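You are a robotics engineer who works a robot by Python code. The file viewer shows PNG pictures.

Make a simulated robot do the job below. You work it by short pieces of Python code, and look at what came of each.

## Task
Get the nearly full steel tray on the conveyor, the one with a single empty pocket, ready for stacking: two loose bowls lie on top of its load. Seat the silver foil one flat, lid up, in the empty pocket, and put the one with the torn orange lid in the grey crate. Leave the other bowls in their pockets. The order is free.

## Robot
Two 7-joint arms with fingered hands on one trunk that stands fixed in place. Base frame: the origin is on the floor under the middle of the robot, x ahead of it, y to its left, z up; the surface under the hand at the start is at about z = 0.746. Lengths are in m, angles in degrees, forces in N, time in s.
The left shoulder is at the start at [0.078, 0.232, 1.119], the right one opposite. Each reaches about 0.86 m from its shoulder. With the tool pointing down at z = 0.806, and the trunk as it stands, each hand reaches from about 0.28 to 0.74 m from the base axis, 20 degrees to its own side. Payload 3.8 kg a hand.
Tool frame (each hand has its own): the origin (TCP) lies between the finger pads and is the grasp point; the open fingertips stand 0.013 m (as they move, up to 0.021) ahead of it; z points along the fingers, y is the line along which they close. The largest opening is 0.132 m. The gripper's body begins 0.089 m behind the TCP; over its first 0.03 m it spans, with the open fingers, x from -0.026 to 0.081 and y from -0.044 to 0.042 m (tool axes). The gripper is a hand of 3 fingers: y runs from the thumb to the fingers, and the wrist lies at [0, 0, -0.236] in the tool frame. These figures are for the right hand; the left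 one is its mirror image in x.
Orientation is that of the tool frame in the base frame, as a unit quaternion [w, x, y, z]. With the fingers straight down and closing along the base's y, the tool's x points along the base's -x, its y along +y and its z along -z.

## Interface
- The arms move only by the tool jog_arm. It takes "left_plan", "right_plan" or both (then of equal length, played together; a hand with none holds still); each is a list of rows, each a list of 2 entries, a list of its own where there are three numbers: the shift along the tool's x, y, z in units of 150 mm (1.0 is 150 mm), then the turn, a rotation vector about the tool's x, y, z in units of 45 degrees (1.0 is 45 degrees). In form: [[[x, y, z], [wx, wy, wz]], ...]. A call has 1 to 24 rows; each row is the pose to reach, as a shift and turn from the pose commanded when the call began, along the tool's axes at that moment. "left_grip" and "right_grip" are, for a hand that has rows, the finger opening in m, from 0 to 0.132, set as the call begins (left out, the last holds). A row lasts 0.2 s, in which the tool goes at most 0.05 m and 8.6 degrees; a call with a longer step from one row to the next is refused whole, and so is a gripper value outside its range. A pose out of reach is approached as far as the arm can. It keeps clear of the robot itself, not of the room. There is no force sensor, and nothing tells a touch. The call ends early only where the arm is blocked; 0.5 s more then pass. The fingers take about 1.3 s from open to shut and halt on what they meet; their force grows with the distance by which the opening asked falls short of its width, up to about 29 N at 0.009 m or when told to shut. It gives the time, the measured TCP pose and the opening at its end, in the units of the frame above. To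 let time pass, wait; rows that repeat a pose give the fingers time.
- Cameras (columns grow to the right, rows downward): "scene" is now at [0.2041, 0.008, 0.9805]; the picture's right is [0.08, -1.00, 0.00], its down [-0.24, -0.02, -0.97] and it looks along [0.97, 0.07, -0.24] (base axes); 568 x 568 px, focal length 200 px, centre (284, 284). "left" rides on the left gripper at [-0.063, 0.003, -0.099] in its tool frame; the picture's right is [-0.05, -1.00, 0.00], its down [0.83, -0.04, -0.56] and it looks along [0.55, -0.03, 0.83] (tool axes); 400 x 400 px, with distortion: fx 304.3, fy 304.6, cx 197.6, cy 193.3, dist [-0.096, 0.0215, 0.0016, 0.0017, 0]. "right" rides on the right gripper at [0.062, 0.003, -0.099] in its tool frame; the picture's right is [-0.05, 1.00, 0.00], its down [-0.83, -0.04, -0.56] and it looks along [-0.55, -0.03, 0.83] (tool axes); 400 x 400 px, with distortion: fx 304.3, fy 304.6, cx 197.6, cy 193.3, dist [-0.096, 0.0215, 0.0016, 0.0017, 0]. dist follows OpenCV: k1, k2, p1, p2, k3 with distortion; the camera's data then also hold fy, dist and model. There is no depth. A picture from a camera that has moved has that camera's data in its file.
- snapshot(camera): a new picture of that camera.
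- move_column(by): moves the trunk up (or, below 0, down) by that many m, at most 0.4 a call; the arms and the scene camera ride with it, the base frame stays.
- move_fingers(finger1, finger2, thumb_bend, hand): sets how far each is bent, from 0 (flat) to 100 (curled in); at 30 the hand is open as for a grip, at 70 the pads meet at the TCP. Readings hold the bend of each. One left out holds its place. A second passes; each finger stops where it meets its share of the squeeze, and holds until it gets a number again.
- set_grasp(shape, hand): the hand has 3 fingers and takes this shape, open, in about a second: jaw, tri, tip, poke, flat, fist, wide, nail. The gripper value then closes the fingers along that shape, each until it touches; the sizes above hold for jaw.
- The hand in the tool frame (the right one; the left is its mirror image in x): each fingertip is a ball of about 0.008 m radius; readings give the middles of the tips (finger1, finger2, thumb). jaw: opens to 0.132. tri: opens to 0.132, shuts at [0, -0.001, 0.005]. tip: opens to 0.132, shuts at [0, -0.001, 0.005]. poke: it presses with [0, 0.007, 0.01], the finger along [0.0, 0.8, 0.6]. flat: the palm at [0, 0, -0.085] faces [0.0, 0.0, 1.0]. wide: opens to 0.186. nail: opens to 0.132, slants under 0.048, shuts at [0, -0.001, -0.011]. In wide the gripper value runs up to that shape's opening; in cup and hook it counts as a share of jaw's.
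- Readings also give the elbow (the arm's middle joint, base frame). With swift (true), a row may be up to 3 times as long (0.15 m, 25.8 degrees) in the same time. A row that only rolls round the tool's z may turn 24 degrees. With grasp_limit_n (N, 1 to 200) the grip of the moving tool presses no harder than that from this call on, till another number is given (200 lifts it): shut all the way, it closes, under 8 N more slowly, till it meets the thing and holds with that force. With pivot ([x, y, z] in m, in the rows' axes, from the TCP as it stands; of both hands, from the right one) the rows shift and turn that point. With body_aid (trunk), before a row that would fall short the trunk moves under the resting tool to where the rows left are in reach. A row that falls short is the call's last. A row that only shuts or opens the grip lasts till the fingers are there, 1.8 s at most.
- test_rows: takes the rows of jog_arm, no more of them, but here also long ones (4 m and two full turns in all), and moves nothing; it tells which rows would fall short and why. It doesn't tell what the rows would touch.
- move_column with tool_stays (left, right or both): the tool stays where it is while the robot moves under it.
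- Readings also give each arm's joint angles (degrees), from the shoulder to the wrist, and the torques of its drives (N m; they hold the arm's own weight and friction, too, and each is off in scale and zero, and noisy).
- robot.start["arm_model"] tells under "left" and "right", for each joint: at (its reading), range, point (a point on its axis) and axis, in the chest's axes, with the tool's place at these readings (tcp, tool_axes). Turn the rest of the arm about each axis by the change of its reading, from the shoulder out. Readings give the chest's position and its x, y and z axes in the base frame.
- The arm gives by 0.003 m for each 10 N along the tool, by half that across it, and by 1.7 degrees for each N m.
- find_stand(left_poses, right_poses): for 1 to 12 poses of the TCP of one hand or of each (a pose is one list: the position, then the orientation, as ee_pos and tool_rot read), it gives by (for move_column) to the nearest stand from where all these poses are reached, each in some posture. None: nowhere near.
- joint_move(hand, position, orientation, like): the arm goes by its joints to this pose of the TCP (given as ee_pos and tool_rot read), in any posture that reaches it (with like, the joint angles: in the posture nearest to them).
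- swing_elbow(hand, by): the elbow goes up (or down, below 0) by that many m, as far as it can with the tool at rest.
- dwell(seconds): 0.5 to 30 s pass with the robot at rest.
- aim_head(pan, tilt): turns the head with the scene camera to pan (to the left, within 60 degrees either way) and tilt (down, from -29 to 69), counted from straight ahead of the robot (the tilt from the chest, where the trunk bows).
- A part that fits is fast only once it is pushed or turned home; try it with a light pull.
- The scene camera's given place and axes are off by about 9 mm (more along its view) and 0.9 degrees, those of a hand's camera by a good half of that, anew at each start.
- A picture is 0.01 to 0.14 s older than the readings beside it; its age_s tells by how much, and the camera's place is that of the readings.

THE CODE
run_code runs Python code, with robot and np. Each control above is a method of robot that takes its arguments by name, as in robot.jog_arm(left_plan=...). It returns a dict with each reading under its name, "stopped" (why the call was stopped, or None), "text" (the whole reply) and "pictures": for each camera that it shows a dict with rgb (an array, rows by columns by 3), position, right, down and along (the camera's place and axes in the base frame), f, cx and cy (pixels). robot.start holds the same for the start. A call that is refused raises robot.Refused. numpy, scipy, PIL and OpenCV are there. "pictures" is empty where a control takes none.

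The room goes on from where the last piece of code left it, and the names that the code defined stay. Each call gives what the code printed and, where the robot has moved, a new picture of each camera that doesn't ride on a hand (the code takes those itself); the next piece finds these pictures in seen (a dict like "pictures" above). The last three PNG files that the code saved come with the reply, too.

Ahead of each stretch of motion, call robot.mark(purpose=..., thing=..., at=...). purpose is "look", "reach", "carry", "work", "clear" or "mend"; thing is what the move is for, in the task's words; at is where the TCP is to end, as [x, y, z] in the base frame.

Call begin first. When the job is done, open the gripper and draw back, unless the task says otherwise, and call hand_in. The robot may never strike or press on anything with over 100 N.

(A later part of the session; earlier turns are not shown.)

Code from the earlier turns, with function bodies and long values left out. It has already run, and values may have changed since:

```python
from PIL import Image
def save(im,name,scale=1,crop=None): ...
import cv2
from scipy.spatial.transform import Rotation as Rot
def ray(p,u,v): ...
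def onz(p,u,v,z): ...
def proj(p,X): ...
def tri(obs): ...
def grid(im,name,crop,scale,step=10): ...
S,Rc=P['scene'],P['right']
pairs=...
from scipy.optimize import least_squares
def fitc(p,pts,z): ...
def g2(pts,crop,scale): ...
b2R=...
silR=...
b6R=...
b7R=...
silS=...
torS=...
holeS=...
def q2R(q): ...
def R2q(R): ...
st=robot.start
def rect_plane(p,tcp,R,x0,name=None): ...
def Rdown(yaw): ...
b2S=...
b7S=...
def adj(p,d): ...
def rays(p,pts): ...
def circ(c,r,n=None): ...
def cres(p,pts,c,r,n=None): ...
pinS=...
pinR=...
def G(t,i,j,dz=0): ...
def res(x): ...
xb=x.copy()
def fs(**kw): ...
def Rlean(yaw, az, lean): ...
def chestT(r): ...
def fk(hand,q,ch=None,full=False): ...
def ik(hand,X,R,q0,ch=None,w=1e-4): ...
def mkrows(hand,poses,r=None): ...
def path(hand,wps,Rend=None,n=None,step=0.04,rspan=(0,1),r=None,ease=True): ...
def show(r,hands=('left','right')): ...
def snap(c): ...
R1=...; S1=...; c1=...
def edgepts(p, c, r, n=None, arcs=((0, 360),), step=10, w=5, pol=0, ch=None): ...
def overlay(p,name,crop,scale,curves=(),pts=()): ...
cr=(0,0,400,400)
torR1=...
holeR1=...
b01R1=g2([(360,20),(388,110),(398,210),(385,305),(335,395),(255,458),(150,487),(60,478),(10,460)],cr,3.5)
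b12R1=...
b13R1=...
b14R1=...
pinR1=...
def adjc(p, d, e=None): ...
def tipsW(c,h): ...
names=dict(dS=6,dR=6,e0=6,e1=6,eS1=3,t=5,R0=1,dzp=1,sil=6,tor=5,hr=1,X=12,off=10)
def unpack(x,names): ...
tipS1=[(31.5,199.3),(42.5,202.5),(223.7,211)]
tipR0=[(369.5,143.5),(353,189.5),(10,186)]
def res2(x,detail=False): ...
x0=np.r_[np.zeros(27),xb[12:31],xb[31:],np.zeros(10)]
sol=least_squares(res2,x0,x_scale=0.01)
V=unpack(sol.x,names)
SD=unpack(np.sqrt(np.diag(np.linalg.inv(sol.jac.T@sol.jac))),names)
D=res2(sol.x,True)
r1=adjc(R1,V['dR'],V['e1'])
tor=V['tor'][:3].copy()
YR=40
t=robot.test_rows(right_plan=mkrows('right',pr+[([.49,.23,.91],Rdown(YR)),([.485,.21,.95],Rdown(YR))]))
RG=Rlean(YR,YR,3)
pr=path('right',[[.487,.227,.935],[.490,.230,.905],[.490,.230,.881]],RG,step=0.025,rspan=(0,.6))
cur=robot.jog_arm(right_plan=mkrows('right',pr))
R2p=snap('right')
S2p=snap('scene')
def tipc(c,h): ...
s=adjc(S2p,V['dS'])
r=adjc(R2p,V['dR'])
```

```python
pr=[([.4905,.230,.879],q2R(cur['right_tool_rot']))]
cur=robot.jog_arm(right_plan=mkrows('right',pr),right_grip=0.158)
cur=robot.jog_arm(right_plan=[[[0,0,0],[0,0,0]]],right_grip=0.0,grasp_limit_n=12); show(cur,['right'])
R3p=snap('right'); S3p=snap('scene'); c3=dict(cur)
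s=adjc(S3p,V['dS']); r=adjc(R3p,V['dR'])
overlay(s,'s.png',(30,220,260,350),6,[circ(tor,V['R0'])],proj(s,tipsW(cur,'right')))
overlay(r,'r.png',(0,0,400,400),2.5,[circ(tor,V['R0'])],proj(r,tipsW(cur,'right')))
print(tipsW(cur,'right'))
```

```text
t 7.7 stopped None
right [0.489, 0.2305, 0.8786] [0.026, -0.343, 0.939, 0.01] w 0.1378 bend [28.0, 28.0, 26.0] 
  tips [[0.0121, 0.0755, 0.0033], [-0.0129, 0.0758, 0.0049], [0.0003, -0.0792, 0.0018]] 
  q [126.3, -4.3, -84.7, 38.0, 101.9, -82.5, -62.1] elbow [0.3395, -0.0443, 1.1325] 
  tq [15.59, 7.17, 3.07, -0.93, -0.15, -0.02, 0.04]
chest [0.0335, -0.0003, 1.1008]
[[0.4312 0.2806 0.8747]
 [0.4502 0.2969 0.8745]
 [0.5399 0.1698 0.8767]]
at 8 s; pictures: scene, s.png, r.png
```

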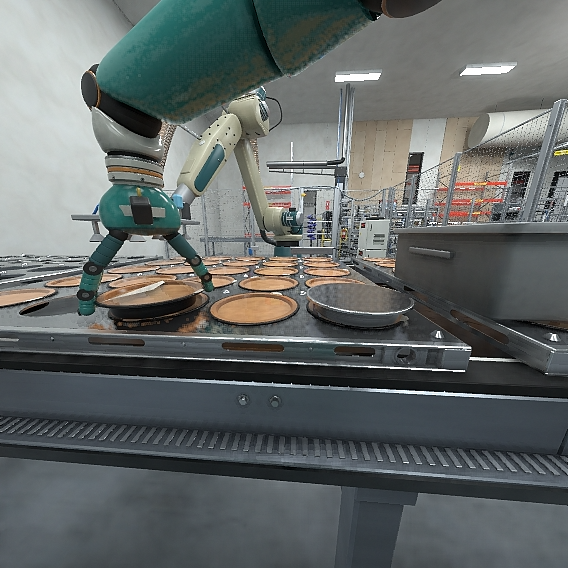

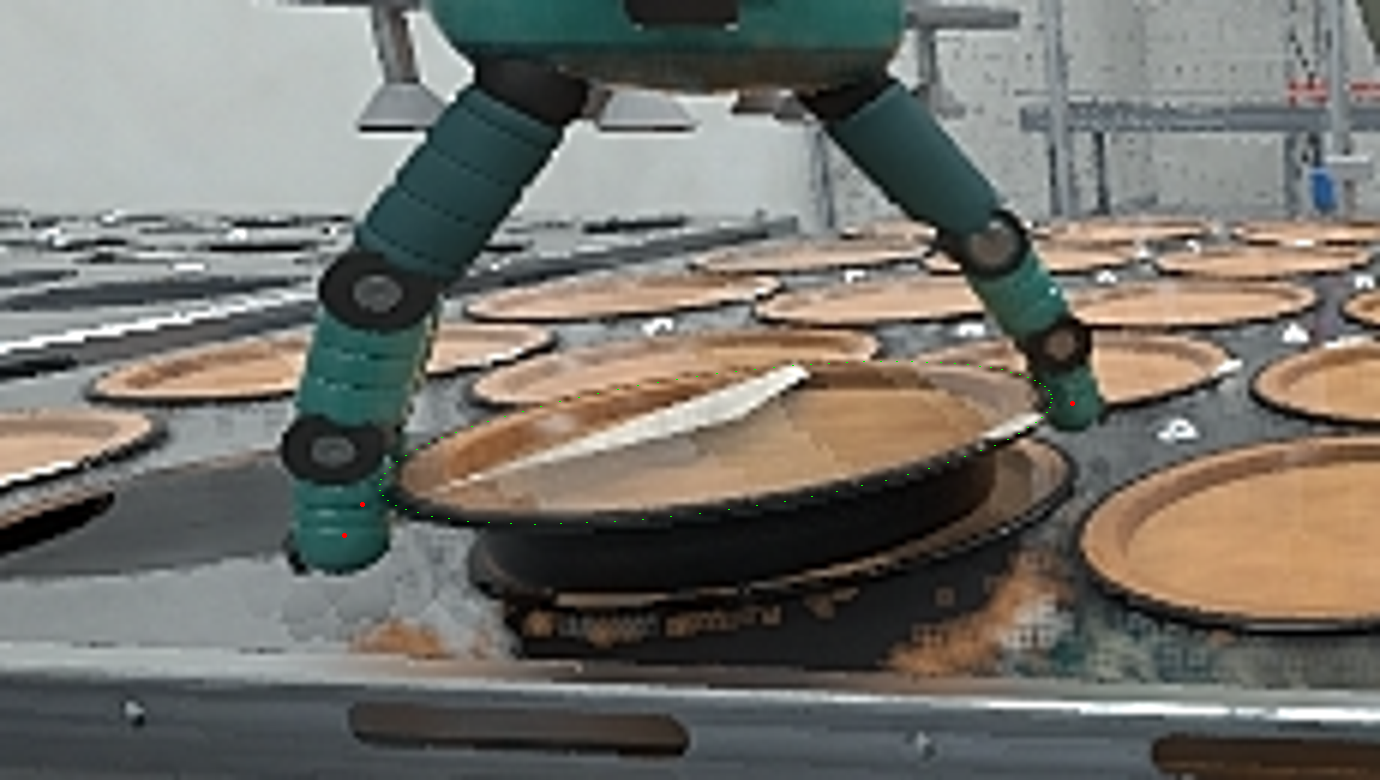

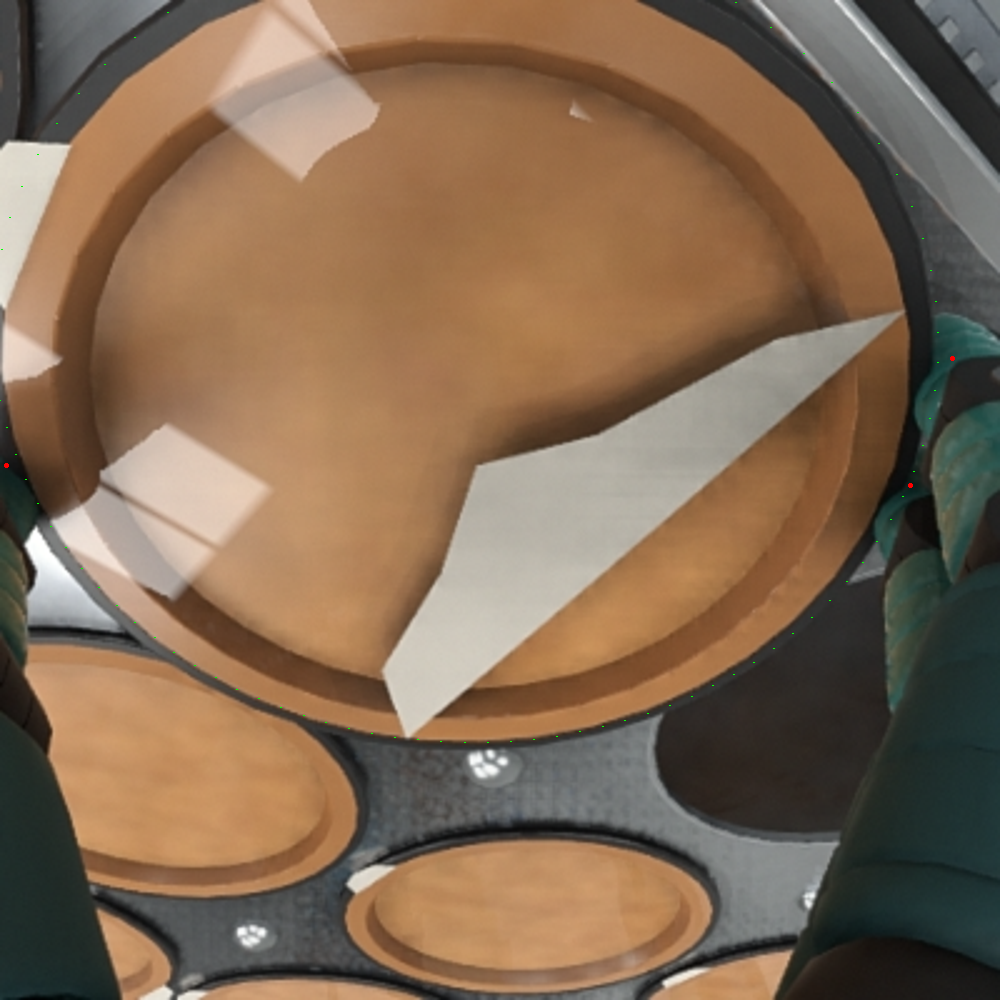

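```python
robot.mark(purpose='carry',thing='bowl with the torn orange lid',at=[0.595,-0.39,0.89])
pr=path('right',[[.489,.2305,.90],[.487,.222,.93]],step=0.02)
cur=robot.jog_arm(right_plan=mkrows('right',pr)); show(cur,['right'])
R4p=snap('right'); S4p=snap('scene'); c4=dict(cur)
rel=q2R(c3['right_tool_rot']).T@(tor-np.array(c3['right_ee_pos']))
now=np.array(cur['right_ee_pos'])+q2R(cur['right_tool_rot'])@rel
s=adjc(S4p,V['dS']); r=adjc(R4p,V['dR'])
overlay(s,'s.png',(30,220,260,350),6,[circ(now,V['R0'])],proj(s,tipsW(cur,'right')))
overlay(r,'r.png',(0,0,400,400),2.5,[circ(now,V['R0'])],proj(r,tipsW(cur,'right')))
```

```text
t 9.0 stopped None
right [0.4883, 0.2209, 0.9297] [0.027, -0.343, 0.939, 0.009] w 0.1316 bend [29.0, 29.0, 30.0] 
  tips [[0.0123, 0.0752, 0.0035], [-0.0124, 0.075, 0.0037], [-0.0007, -0.0779, 0.0018]] 
  q [130.0, -0.3, -81.2, 42.0, 102.5, -86.8, -60.7] elbow [0.3444, -0.0588, 1.163] 
  tq [17.27, 7.13, 4.34, -1.48, 0.08, -0.1, -0.04]
chest [0.0337, -0.0001, 1.1007]
at 9 s; pictures: scene, s.png, r.png
```

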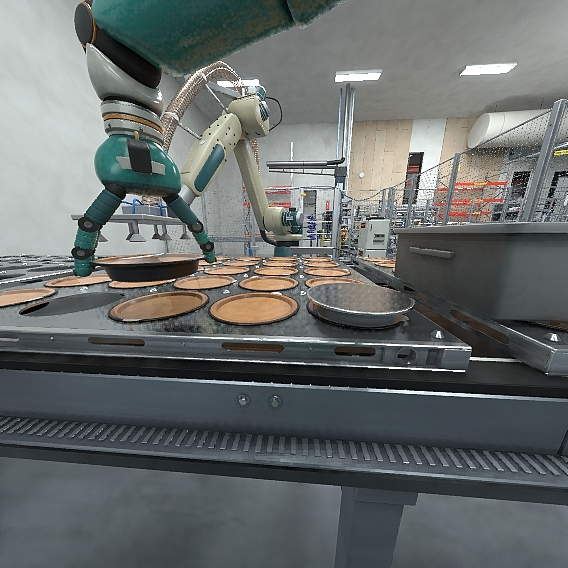

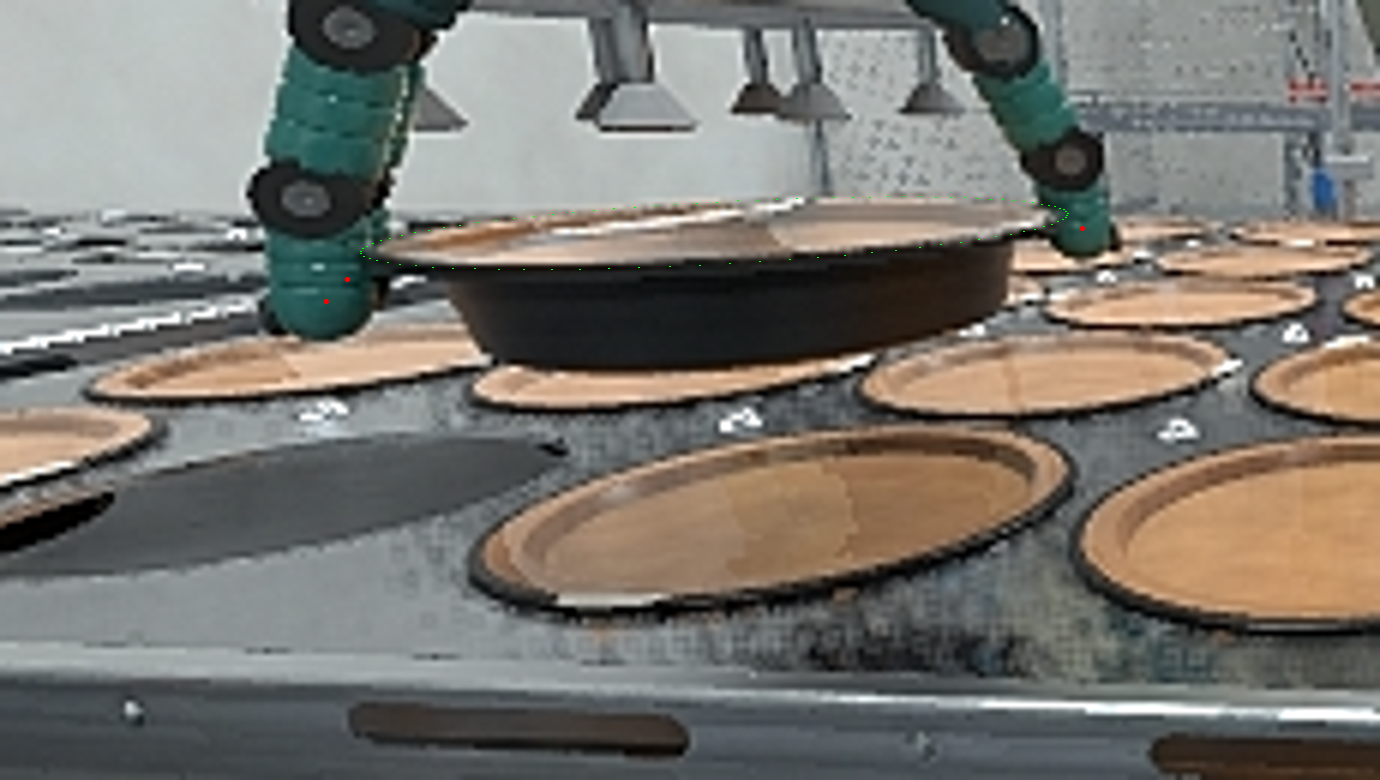

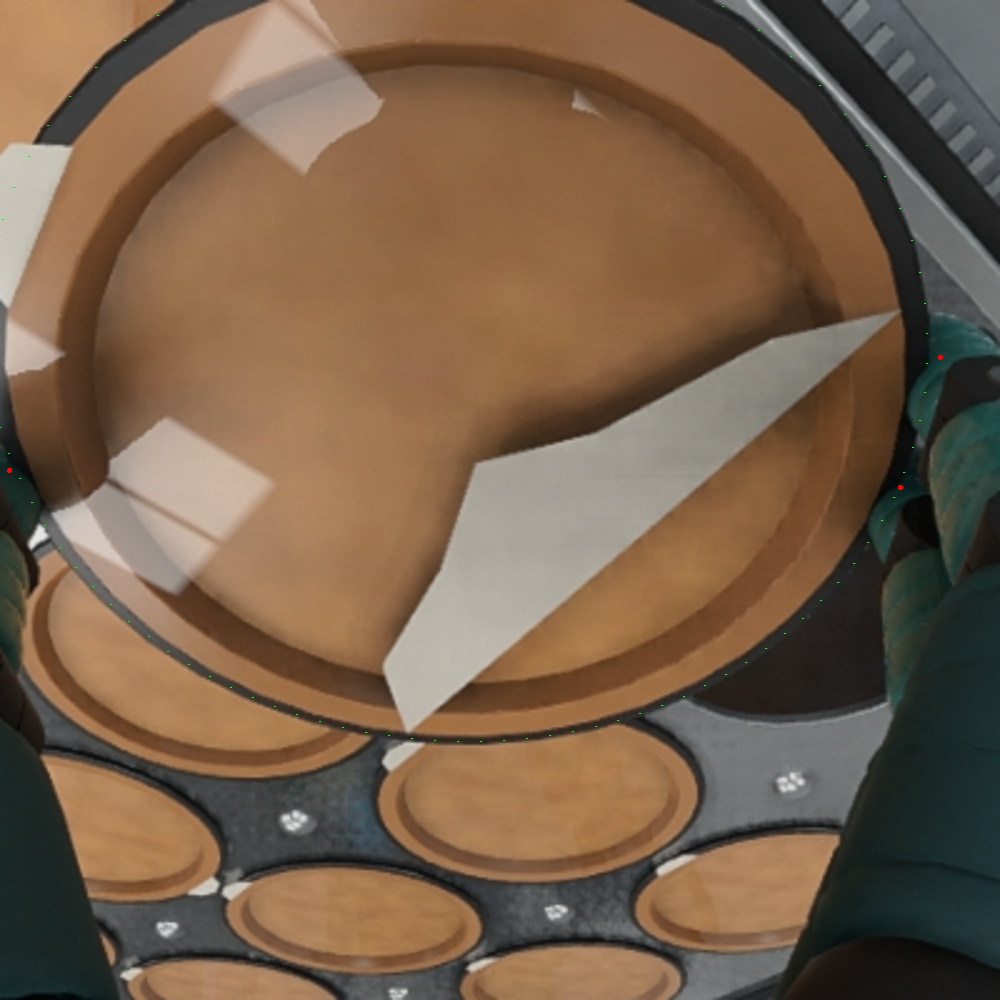

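```python
s=adjc(S4p,V['dS'])
bot=g2([(495,360),(540,368),(620,371),(720,369),(820,359),(900,345),(960,328),(1003,308)],(30,220,260,350),6)
f=least_squares(lambda q:cres(s,bot,now-[0,0,q[0]],q[1]),[.025,.055]); print('depth,rad',f.x,f.fun)
top=g2([(445,280),(1012,243)],(30,220,260,350),6)
for rr in (.058,.06,.062): print(rr,cres(s,top,now-[0,0,.003],rr))
S2=adjc(S,V['dS']);R2=adjc(Rc,V['dR'],V['e0'])
print('crate far-left top',tri([(S2,392.5,229),(R2,138,292)]))
for z in (0.98,):
    print(z,[onz(R2,u,v,z) for u,v in((0,150.5),(90,145),(108,154),(139,290),(30,293.5),(0,158),(92,153),(101,158),(132.5,288),(30,290.5))])
for z in (.859,.865):print('bottom',[onz(R2,u,v,z) for u,v in((30,127.5),(110,121.5),(119,126),(25,248),(120,246))])
for uv in ((520,223),(480,224),(440,226),(400,228.3)):
    o,d=ray(S2,*uv); print(uv,o+d*(-0.222-o[1])/d[1])
for uv in ((520,319.5),(545,320),(567,320.5)):
    o,d=ray(S2,*uv); print(uv,o+d*(0.467-o[0])/d[0])
RC=Rot.from_euler('z',-40,degrees=True).as_matrix()@q2R(cur['right_tool_rot'])
pr=path('right',[[.485,.14,.99],[.50,-.05,1.05],[.56,-.26,1.06],[.60,-.385,1.045]],RC,step=0.042)
print(len(pr)); print(np.array([p for p,_ in pr]))
t=robot.test_rows(right_plan=mkrows('right',pr+[([.6,-.39,.96],RC),([.6,-.39,.885],RC)])); print(t['text'])
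```

```text
depth,rad [0.0237 0.0537] [ 0.5416  0.0202 -0.076   0.2365  0.2137 -0.0249 -0.5087 -0.5568]
0.058 [2.74   1.6419]
0.06 [1.9536 1.1594]
0.062 [1.3544 0.7478]
crate far-left top (array([ 0.7555, -0.2263,  0.9792]), [0.0009, 0.0009])
0.98 [array([ 0.4546, -0.3716,  0.98  ]), array([ 0.4545, -0.2435,  0.98  ]), array([ 0.4689, -0.2222,  0.98  ]), array([ 0.7482, -0.2239,  0.98  ]), array([ 0.7556, -0.4405,  0.98  ]), array([ 0.4658, -0.3762,  0.98  ]), array([ 0.4662, -0.2436,  0.98  ]), array([ 0.4743, -0.233 ,  0.98  ]), array([ 0.7421, -0.2351,  0.98  ]), array([ 0.7466, -0.437 ,  0.98  ])]
bottom [array([ 0.4692, -0.3913,  0.859 ]), array([ 0.4678, -0.2489,  0.859 ]), array([ 0.4766, -0.2351,  0.859 ]), array([ 0.7497, -0.5059,  0.859 ]), array([ 0.7501, -0.2848,  0.859 ])]
bottom [array([ 0.467 , -0.3876,  0.865 ]), array([ 0.4657, -0.247 ,  0.865 ]), array([ 0.4744, -0.2334,  0.865 ]), array([ 0.744 , -0.5008,  0.865 ]), array([ 0.7444, -0.2825,  0.865 ])]
(520, 223) [ 0.4495 -0.222   0.9805]
(480, 224) [ 0.4983 -0.222   0.9814]
(440, 226) [ 0.5743 -0.222   0.9812]
(400, 228.3) [ 0.7098 -0.222   0.9802]
(520, 319.5) [ 0.467  -0.2719  0.863 ]
(545, 320) [ 0.467  -0.3013  0.8633]
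(567, 320.5) [ 0.467  -0.3268  0.8635]
19
[[ 0.4876  0.2126  0.9373]
 [ 0.4865  0.1962  0.9518]
 [ 0.4854  0.1706  0.9718]
 [ 0.485   0.1361  0.9919]
 [ 0.486   0.0995  1.0084]
 [ 0.4884  0.0622  1.0232]
 [ 0.4917  0.0241  1.0356]
 [ 0.4958 -0.0148  1.045 ]
 [ 0.5006 -0.0543  1.0504]
 [ 0.5079 -0.0937  1.0534]
 [ 0.5183 -0.1325  1.056 ]
 [ 0.5304 -0.1708  1.0579]
 [ 0.5433 -0.2089  1.0593]
 [ 0.556  -0.247   1.06  ]
 [ 0.5678 -0.2854  1.0592]
 [ 0.5798 -0.3233  1.0553]
 [ 0.5897 -0.3539  1.0506]
 [ 0.5965 -0.3744  1.0469]
 [ 0.6    -0.385   1.045 ]]
every row is in reach
right fingertips at the last pose, as now bent (base frame): [[0.586, -0.315, 0.88], [0.61, -0.315, 0.881], [0.598, -0.468, 0.883]]
at 9 s; pictures: scene
```

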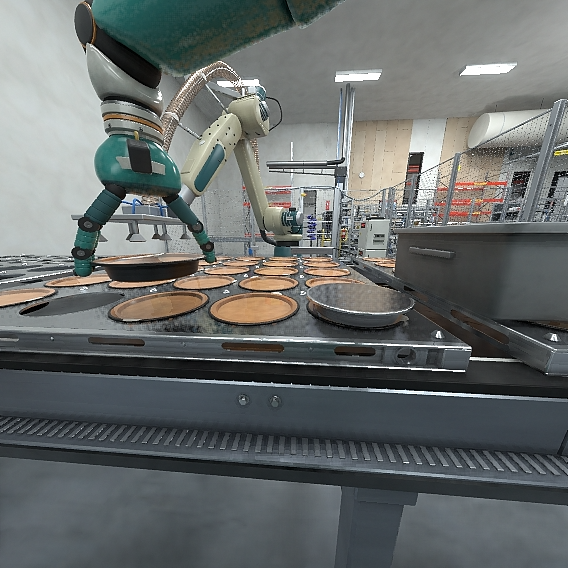

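```python
cur=robot.jog_arm(right_plan=mkrows('right',pr)); show(cur,['right'])
R5p=snap('right'); c5=dict(cur)
now=np.array(cur['right_ee_pos'])+q2R(cur['right_tool_rot'])@rel
r=adjc(R5p,V['dR'])
def seg(a,b): return np.linspace(a,b,400)
overlay(r,'r.png',(0,0,400,400),2.5,[circ(now,V['R0']),seg([.745,-.24,.864],[.745,-.65,.864]),seg([.745,-.235,.98],[.745,-.65,.98]),seg([.46,-.235,.98],[.745,-.235,.98])],proj(r,tipsW(cur,'right')))
```

```text
t 13.2 stopped None
right [0.5983, -0.3871, 1.044] [0.026, 0.001, 1.0, 0.001] w 0.1183 bend [35.0, 35.0, 34.0] 
  tips [[0.0123, 0.0648, 0.0064], [-0.0124, 0.0666, 0.0064], [0.0006, -0.0681, 0.0051]] 
  q [122.2, 75.2, -81.5, 65.1, 102.4, -99.5, -72.1] elbow [0.3033, -0.45, 1.2083] 
  tq [14.66, 3.12, 5.15, -0.55, -0.04, 0.05, 0.04]
chest [0.0346, -0.0005, 1.0994]
at 15 s; pictures: scene, r.png
```

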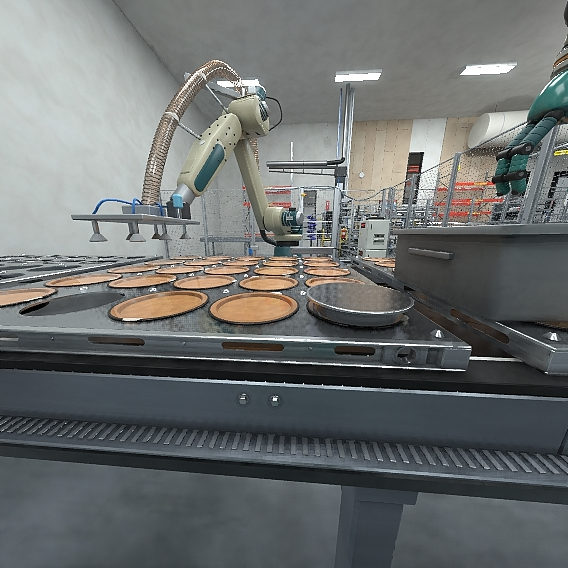

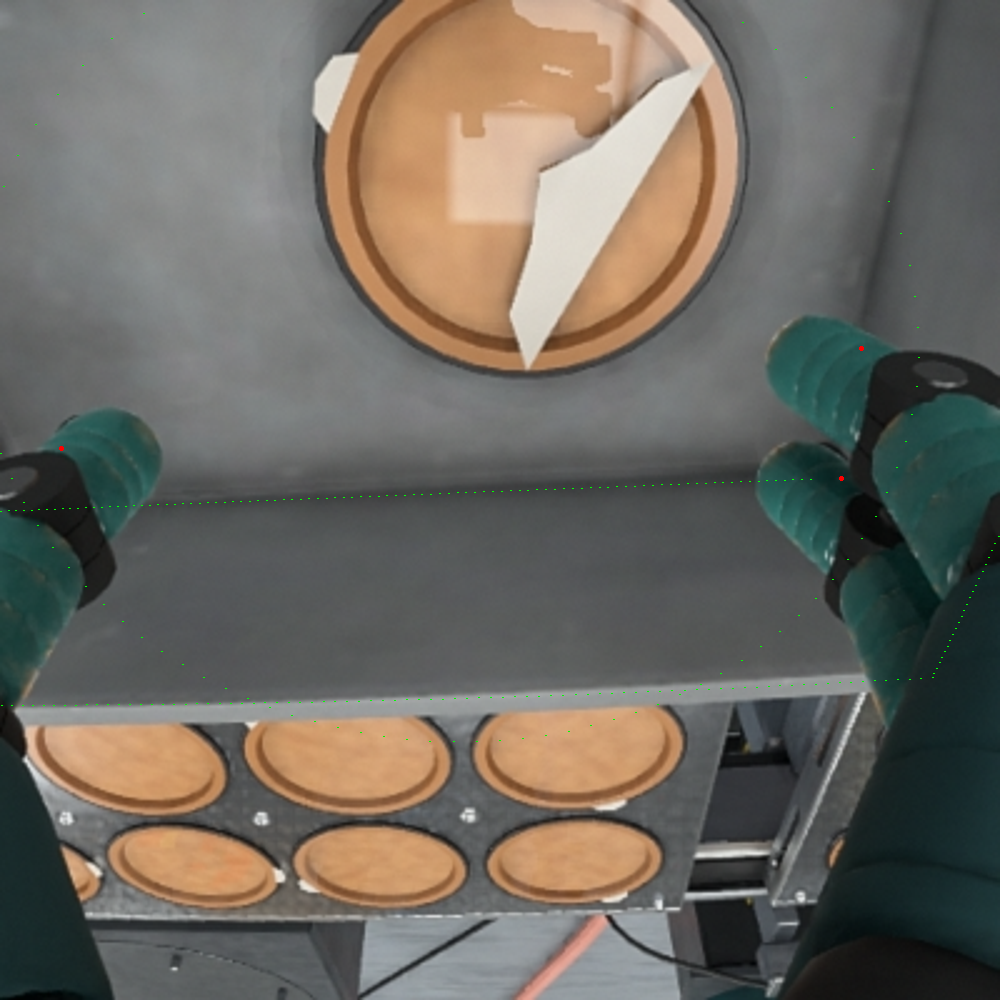

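```python
R6p=snap('right'); rr=robot.snapshot(camera='scene'); S6p=rr['pictures']['scene']; print(rr.keys())
if 'right_ee_pos' in rr: show(rr,['right'])
r=adjc(R6p,V['dR'])
save(R6p['rgb'],'r.png',2.5)
pts=g2([(372,10),(335,70),(316,170),(335,260),(400,338),(520,376),(640,345),(715,270),(748,160),(735,70),(697,5)],(0,0,400,400),2.5)
r5=adjc(R5p,V['dR'])
f=least_squares(lambda q:cres(r5,pts,q[:3],V['R0'],q[3:5]),[.6,-.38,.888,0,0]); print('bowl in crate',f.x,f.fun)
def side(p,c,h,x0,yr=(-.115,.115),zr=(-.075,.035),k=0.00018):
    ys=np.arange(*yr,k); zs=np.arange(*zr,k); Y,Z=np.meshgrid(ys,zs)
    X=np.stack([np.full(Y.size,x0),Y.ravel(),Z.ravel()],1)@q2R(c[h+'_tool_rot']).T+np.array(c[h+'_ee_pos'])
    uv=proj(p,X).astype(np.float32); im=cv2.remap(p['rgb'],uv[:,0].reshape(Y.shape),uv[:,1].reshape(Y.shape),cv2.INTER_CUBIC)
    for y in np.arange(-0.11,0.111,0.01):
        for z in np.arange(-0.07,0.031,0.01):
            cv2.circle(im,(int((y-yr[0])/k),int((z-zr[0])/k)),1 if abs(y)>1e-6 and abs(z)>1e-6 else 3,(255,255,0),-1)
    for tp in c[h+'_fingertips']: cv2.circle(im,(int((tp[1]-yr[0])/k),int((tp[2]-zr[0])/k)),int(.008/k),(255,0,0),1)
    return im
def both(p,c,h='right',sg=1):
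    a=side(p,c,h,0.004*sg); b=side(p,c,h,0.016*sg); w=a.shape[1]//2
    return np.hstack([a[:,:w],b[:,w:]])
Image.fromarray(np.vstack([both(adjc(S3p,V['dS']),c3),both(adjc(S4p,V['dS']),c4)])).save('a.png')
d=np.hstack([R3p['rgb'],R4p['rgb']]); save(d,'b.png',2)
```

```text
dict_keys(['stopped', 'text', 'taken', 'pictures'])
bowl in crate [ 0.5999 -0.3676  0.8908 -0.044  -0.0135] [ 0.2844 -0.1918 -0.5454  0.522   0.3127 -0.714   0.2726  0.3491 -0.3103 -0.0655  0.0862]
at 17 s; pictures: r.png, a.png, b.png
```

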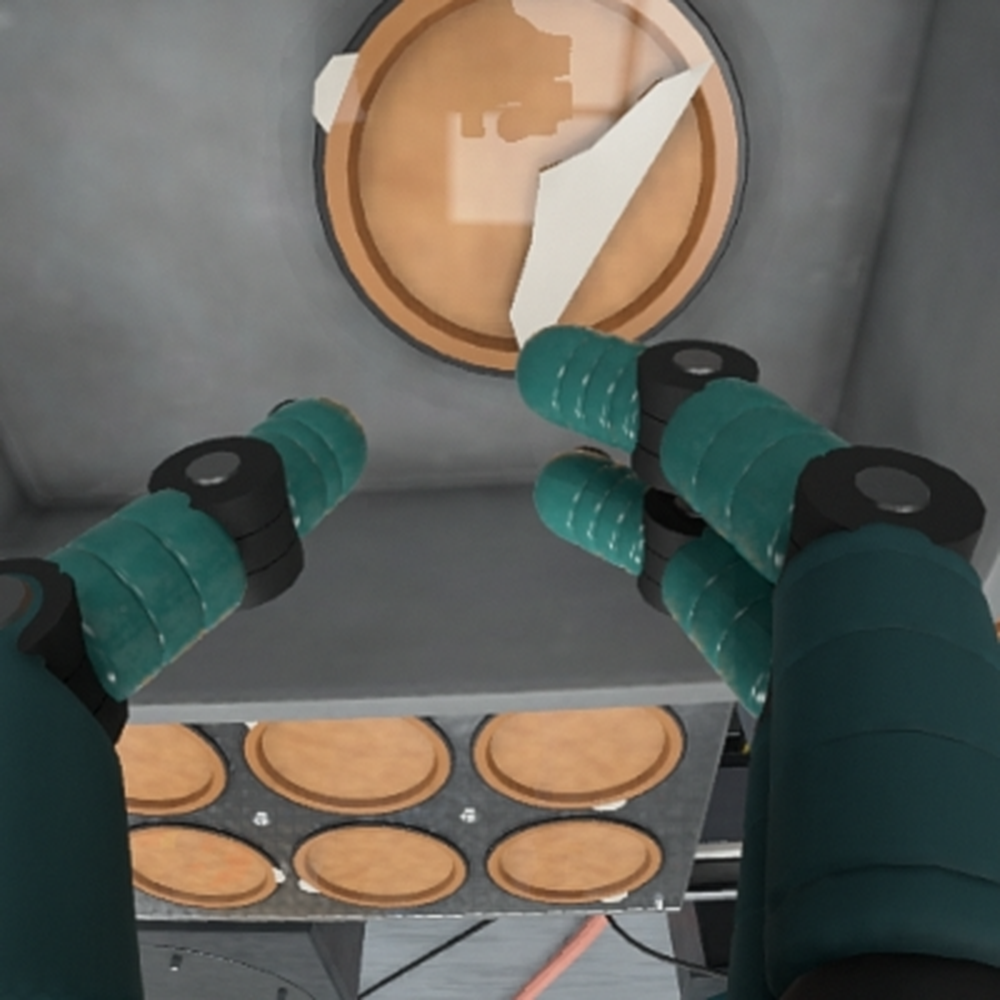

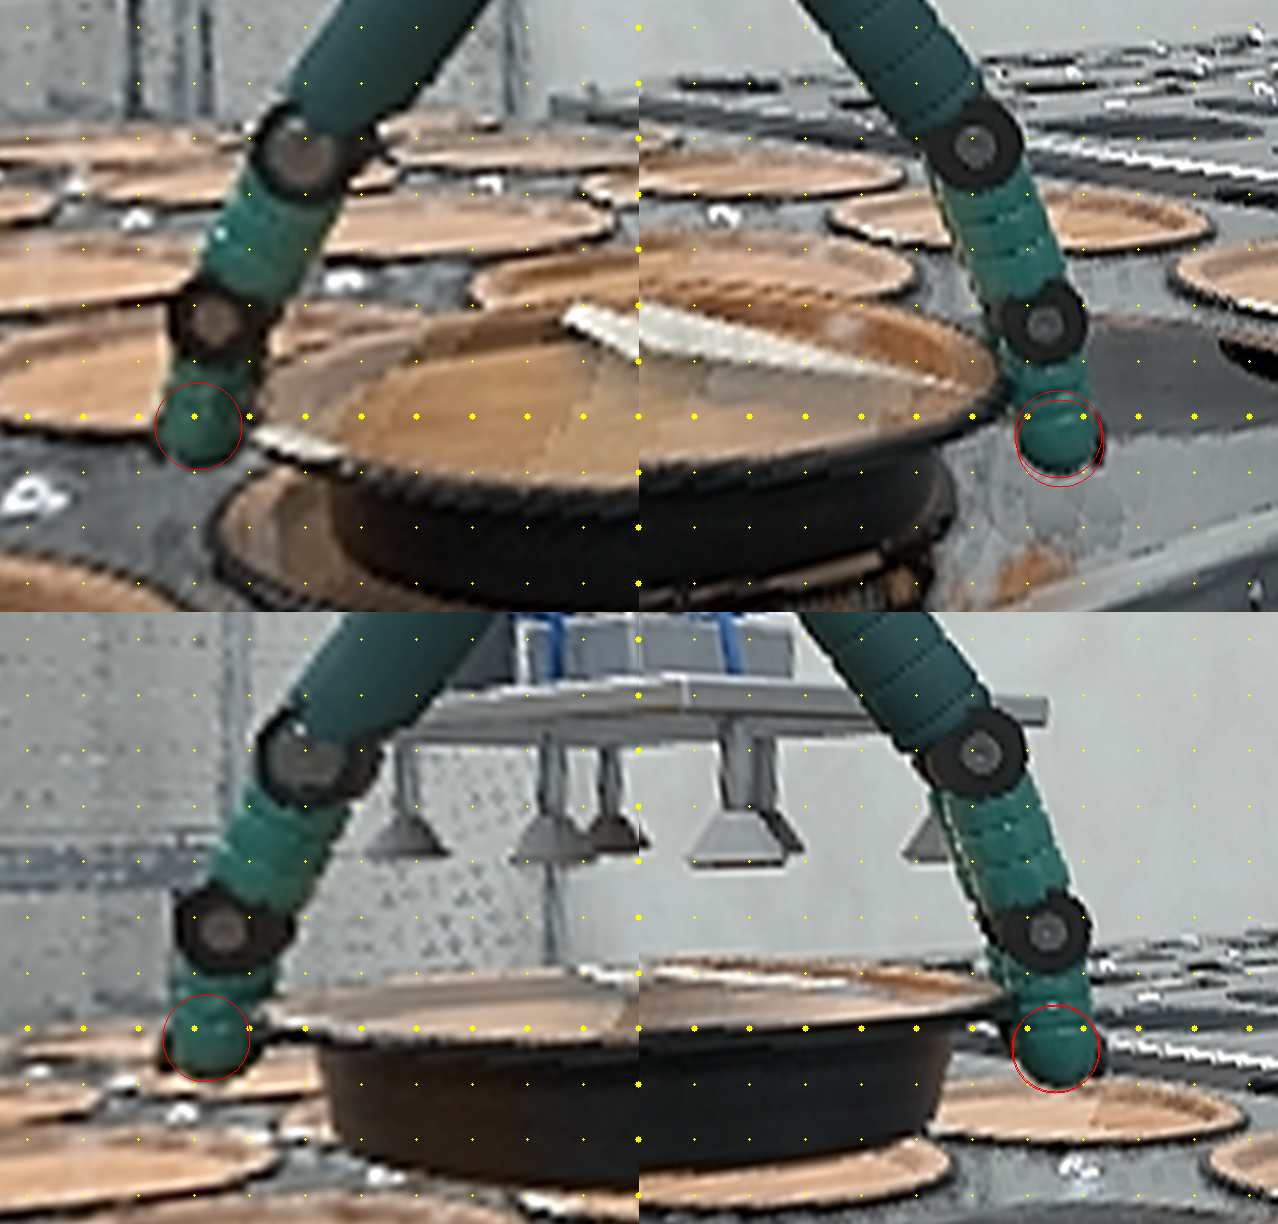

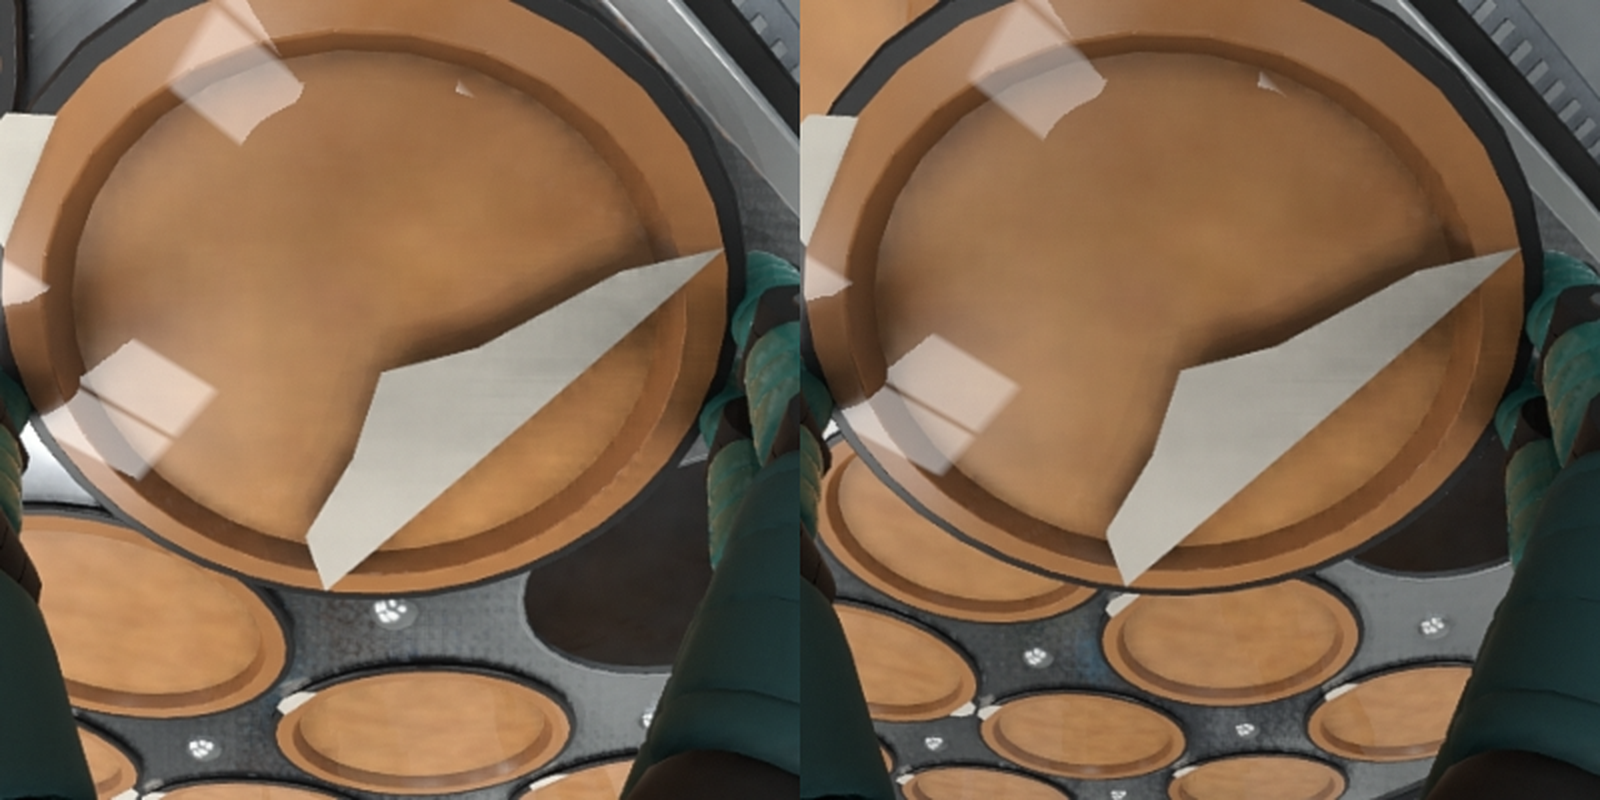

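```python
sil=V['sil'][:3].copy(); hole=G(V['t'],0,3)
YL=-28
def Rroll(yaw,roll): return Rdown(yaw)@Rot.from_euler('x',roll,degrees=True).as_matrix()
RL=Rroll(YL,-1.3); print('thumb dz',(RL@[0,-.078,.002])[2],'finger dz',(RL@[0,.076,.0035])[2])
pl=path('left',[[.43,.12,1.05],[.505,-.062,.975]],RL)
RP=Rroll(-45,-1.3)
t=robot.test_rows(left_plan=mkrows('left',pl+[([.491,-.0705,.92],RL),([.491,-.0705,.872],RL),([.491,-.0705,.895],RL),([.5,.15,.895],RL),([.508,.385,.895],RP),([.508,.385,.868],RP),([.45,.385,1.0],RP)])); print(len(pl),t['text'])
pr=path('right',[[.50,-.385,1.09]])
t2=robot.test_rows(right_plan=mkrows('right',pr)); print(t2['text'])
if 'fall short' not in t['text']+t2['text']:
    robot.mark(purpose='clear',thing='bowl with the torn orange lid',at=[.50,-.385,1.09])
    cur=robot.jog_arm(right_plan=mkrows('right',pr),right_grip=0.132); show(cur,['right'])
    R7p=snap('right')
    robot.mark(purpose='reach',thing='silver foil bowl',at=[.491,-.0705,.873])
    cur=robot.set_grasp(shape='wide',hand='left')
    pl=path('left',[[.43,.12,1.05],[.505,-.062,.975]],RL)
    cur=robot.jog_arm(left_plan=mkrows('left',pl),left_grip=0.175); show(cur,['left'])
    L1=snap('left'); S7=snap('scene'); c7=dict(cur)
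    s=adjc(S7,V['dS'])
    overlay(s,'s.png',(250,170,480,350),6,[circ(sil,V['sil'][5])],proj(s,tipsW(cur,'left')))
    overlay(L1,'l.png',(0,0,400,400),3.5,[circ(sil,V['sil'][5]),circ(G(V['t'],0,1,.002),V['R0'])])
    save(R7p['rgb'],'r.png',2)
```

```text
thumb dz -0.0037690972373223427 finger dz -0.001774861781098061
14 every row is in reach
left fingertips at the last pose, as now bent (base frame): [[0.51, 0.429, 0.996], [0.493, 0.446, 0.996], [0.396, 0.333, 0.993]]
every row is in reach
right fingertips at the last pose, as now bent (base frame): [[0.488, -0.374, 1.085], [0.512, -0.372, 1.086], [0.5, -0.395, 1.087]]
t 18.5 stopped None
right [0.4986, -0.3822, 1.0902] [0.028, 0.002, 1.0, 0.0] w 0.1295 bend [31.0, 30.0, 32.0] 
  tips [[0.012, 0.0725, 0.0049], [-0.0119, 0.0738, 0.005], [0.0, -0.0738, 0.0034]] 
  q [126.0, 90.4, -77.6, 89.5, 107.4, -105.1, -60.5] elbow [0.2305, -0.4977, 1.2275] 
  tq [10.71, 0.39, 5.5, -1.45, 0.13, -0.13, -0.03]
chest [0.0327, -0.0014, 1.1027]
t 22.6 stopped None
left [0.5034, -0.0614, 0.9737] [0.002, 0.243, 0.97, 0.01] w 0.1773 bend [9.0, 9.0, 0.0] 
  tips [[-0.0124, 0.0956, -0.0078], [0.0119, 0.0955, -0.0082], [0.0, -0.097, -0.0113]] 
  q [123.1, 28.1, -72.8, 75.3, -81.0, 96.7, -43.4] elbow [0.3968, 0.2109, 1.1745] 
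  tq [15.67, 6.4, 6.38, -1.25, 0.02, -0.1, 0.21]
chest [0.0333, -0.0, 1.1012]
at 23 s; pictures: scene, s.png, l.png, r.png
```

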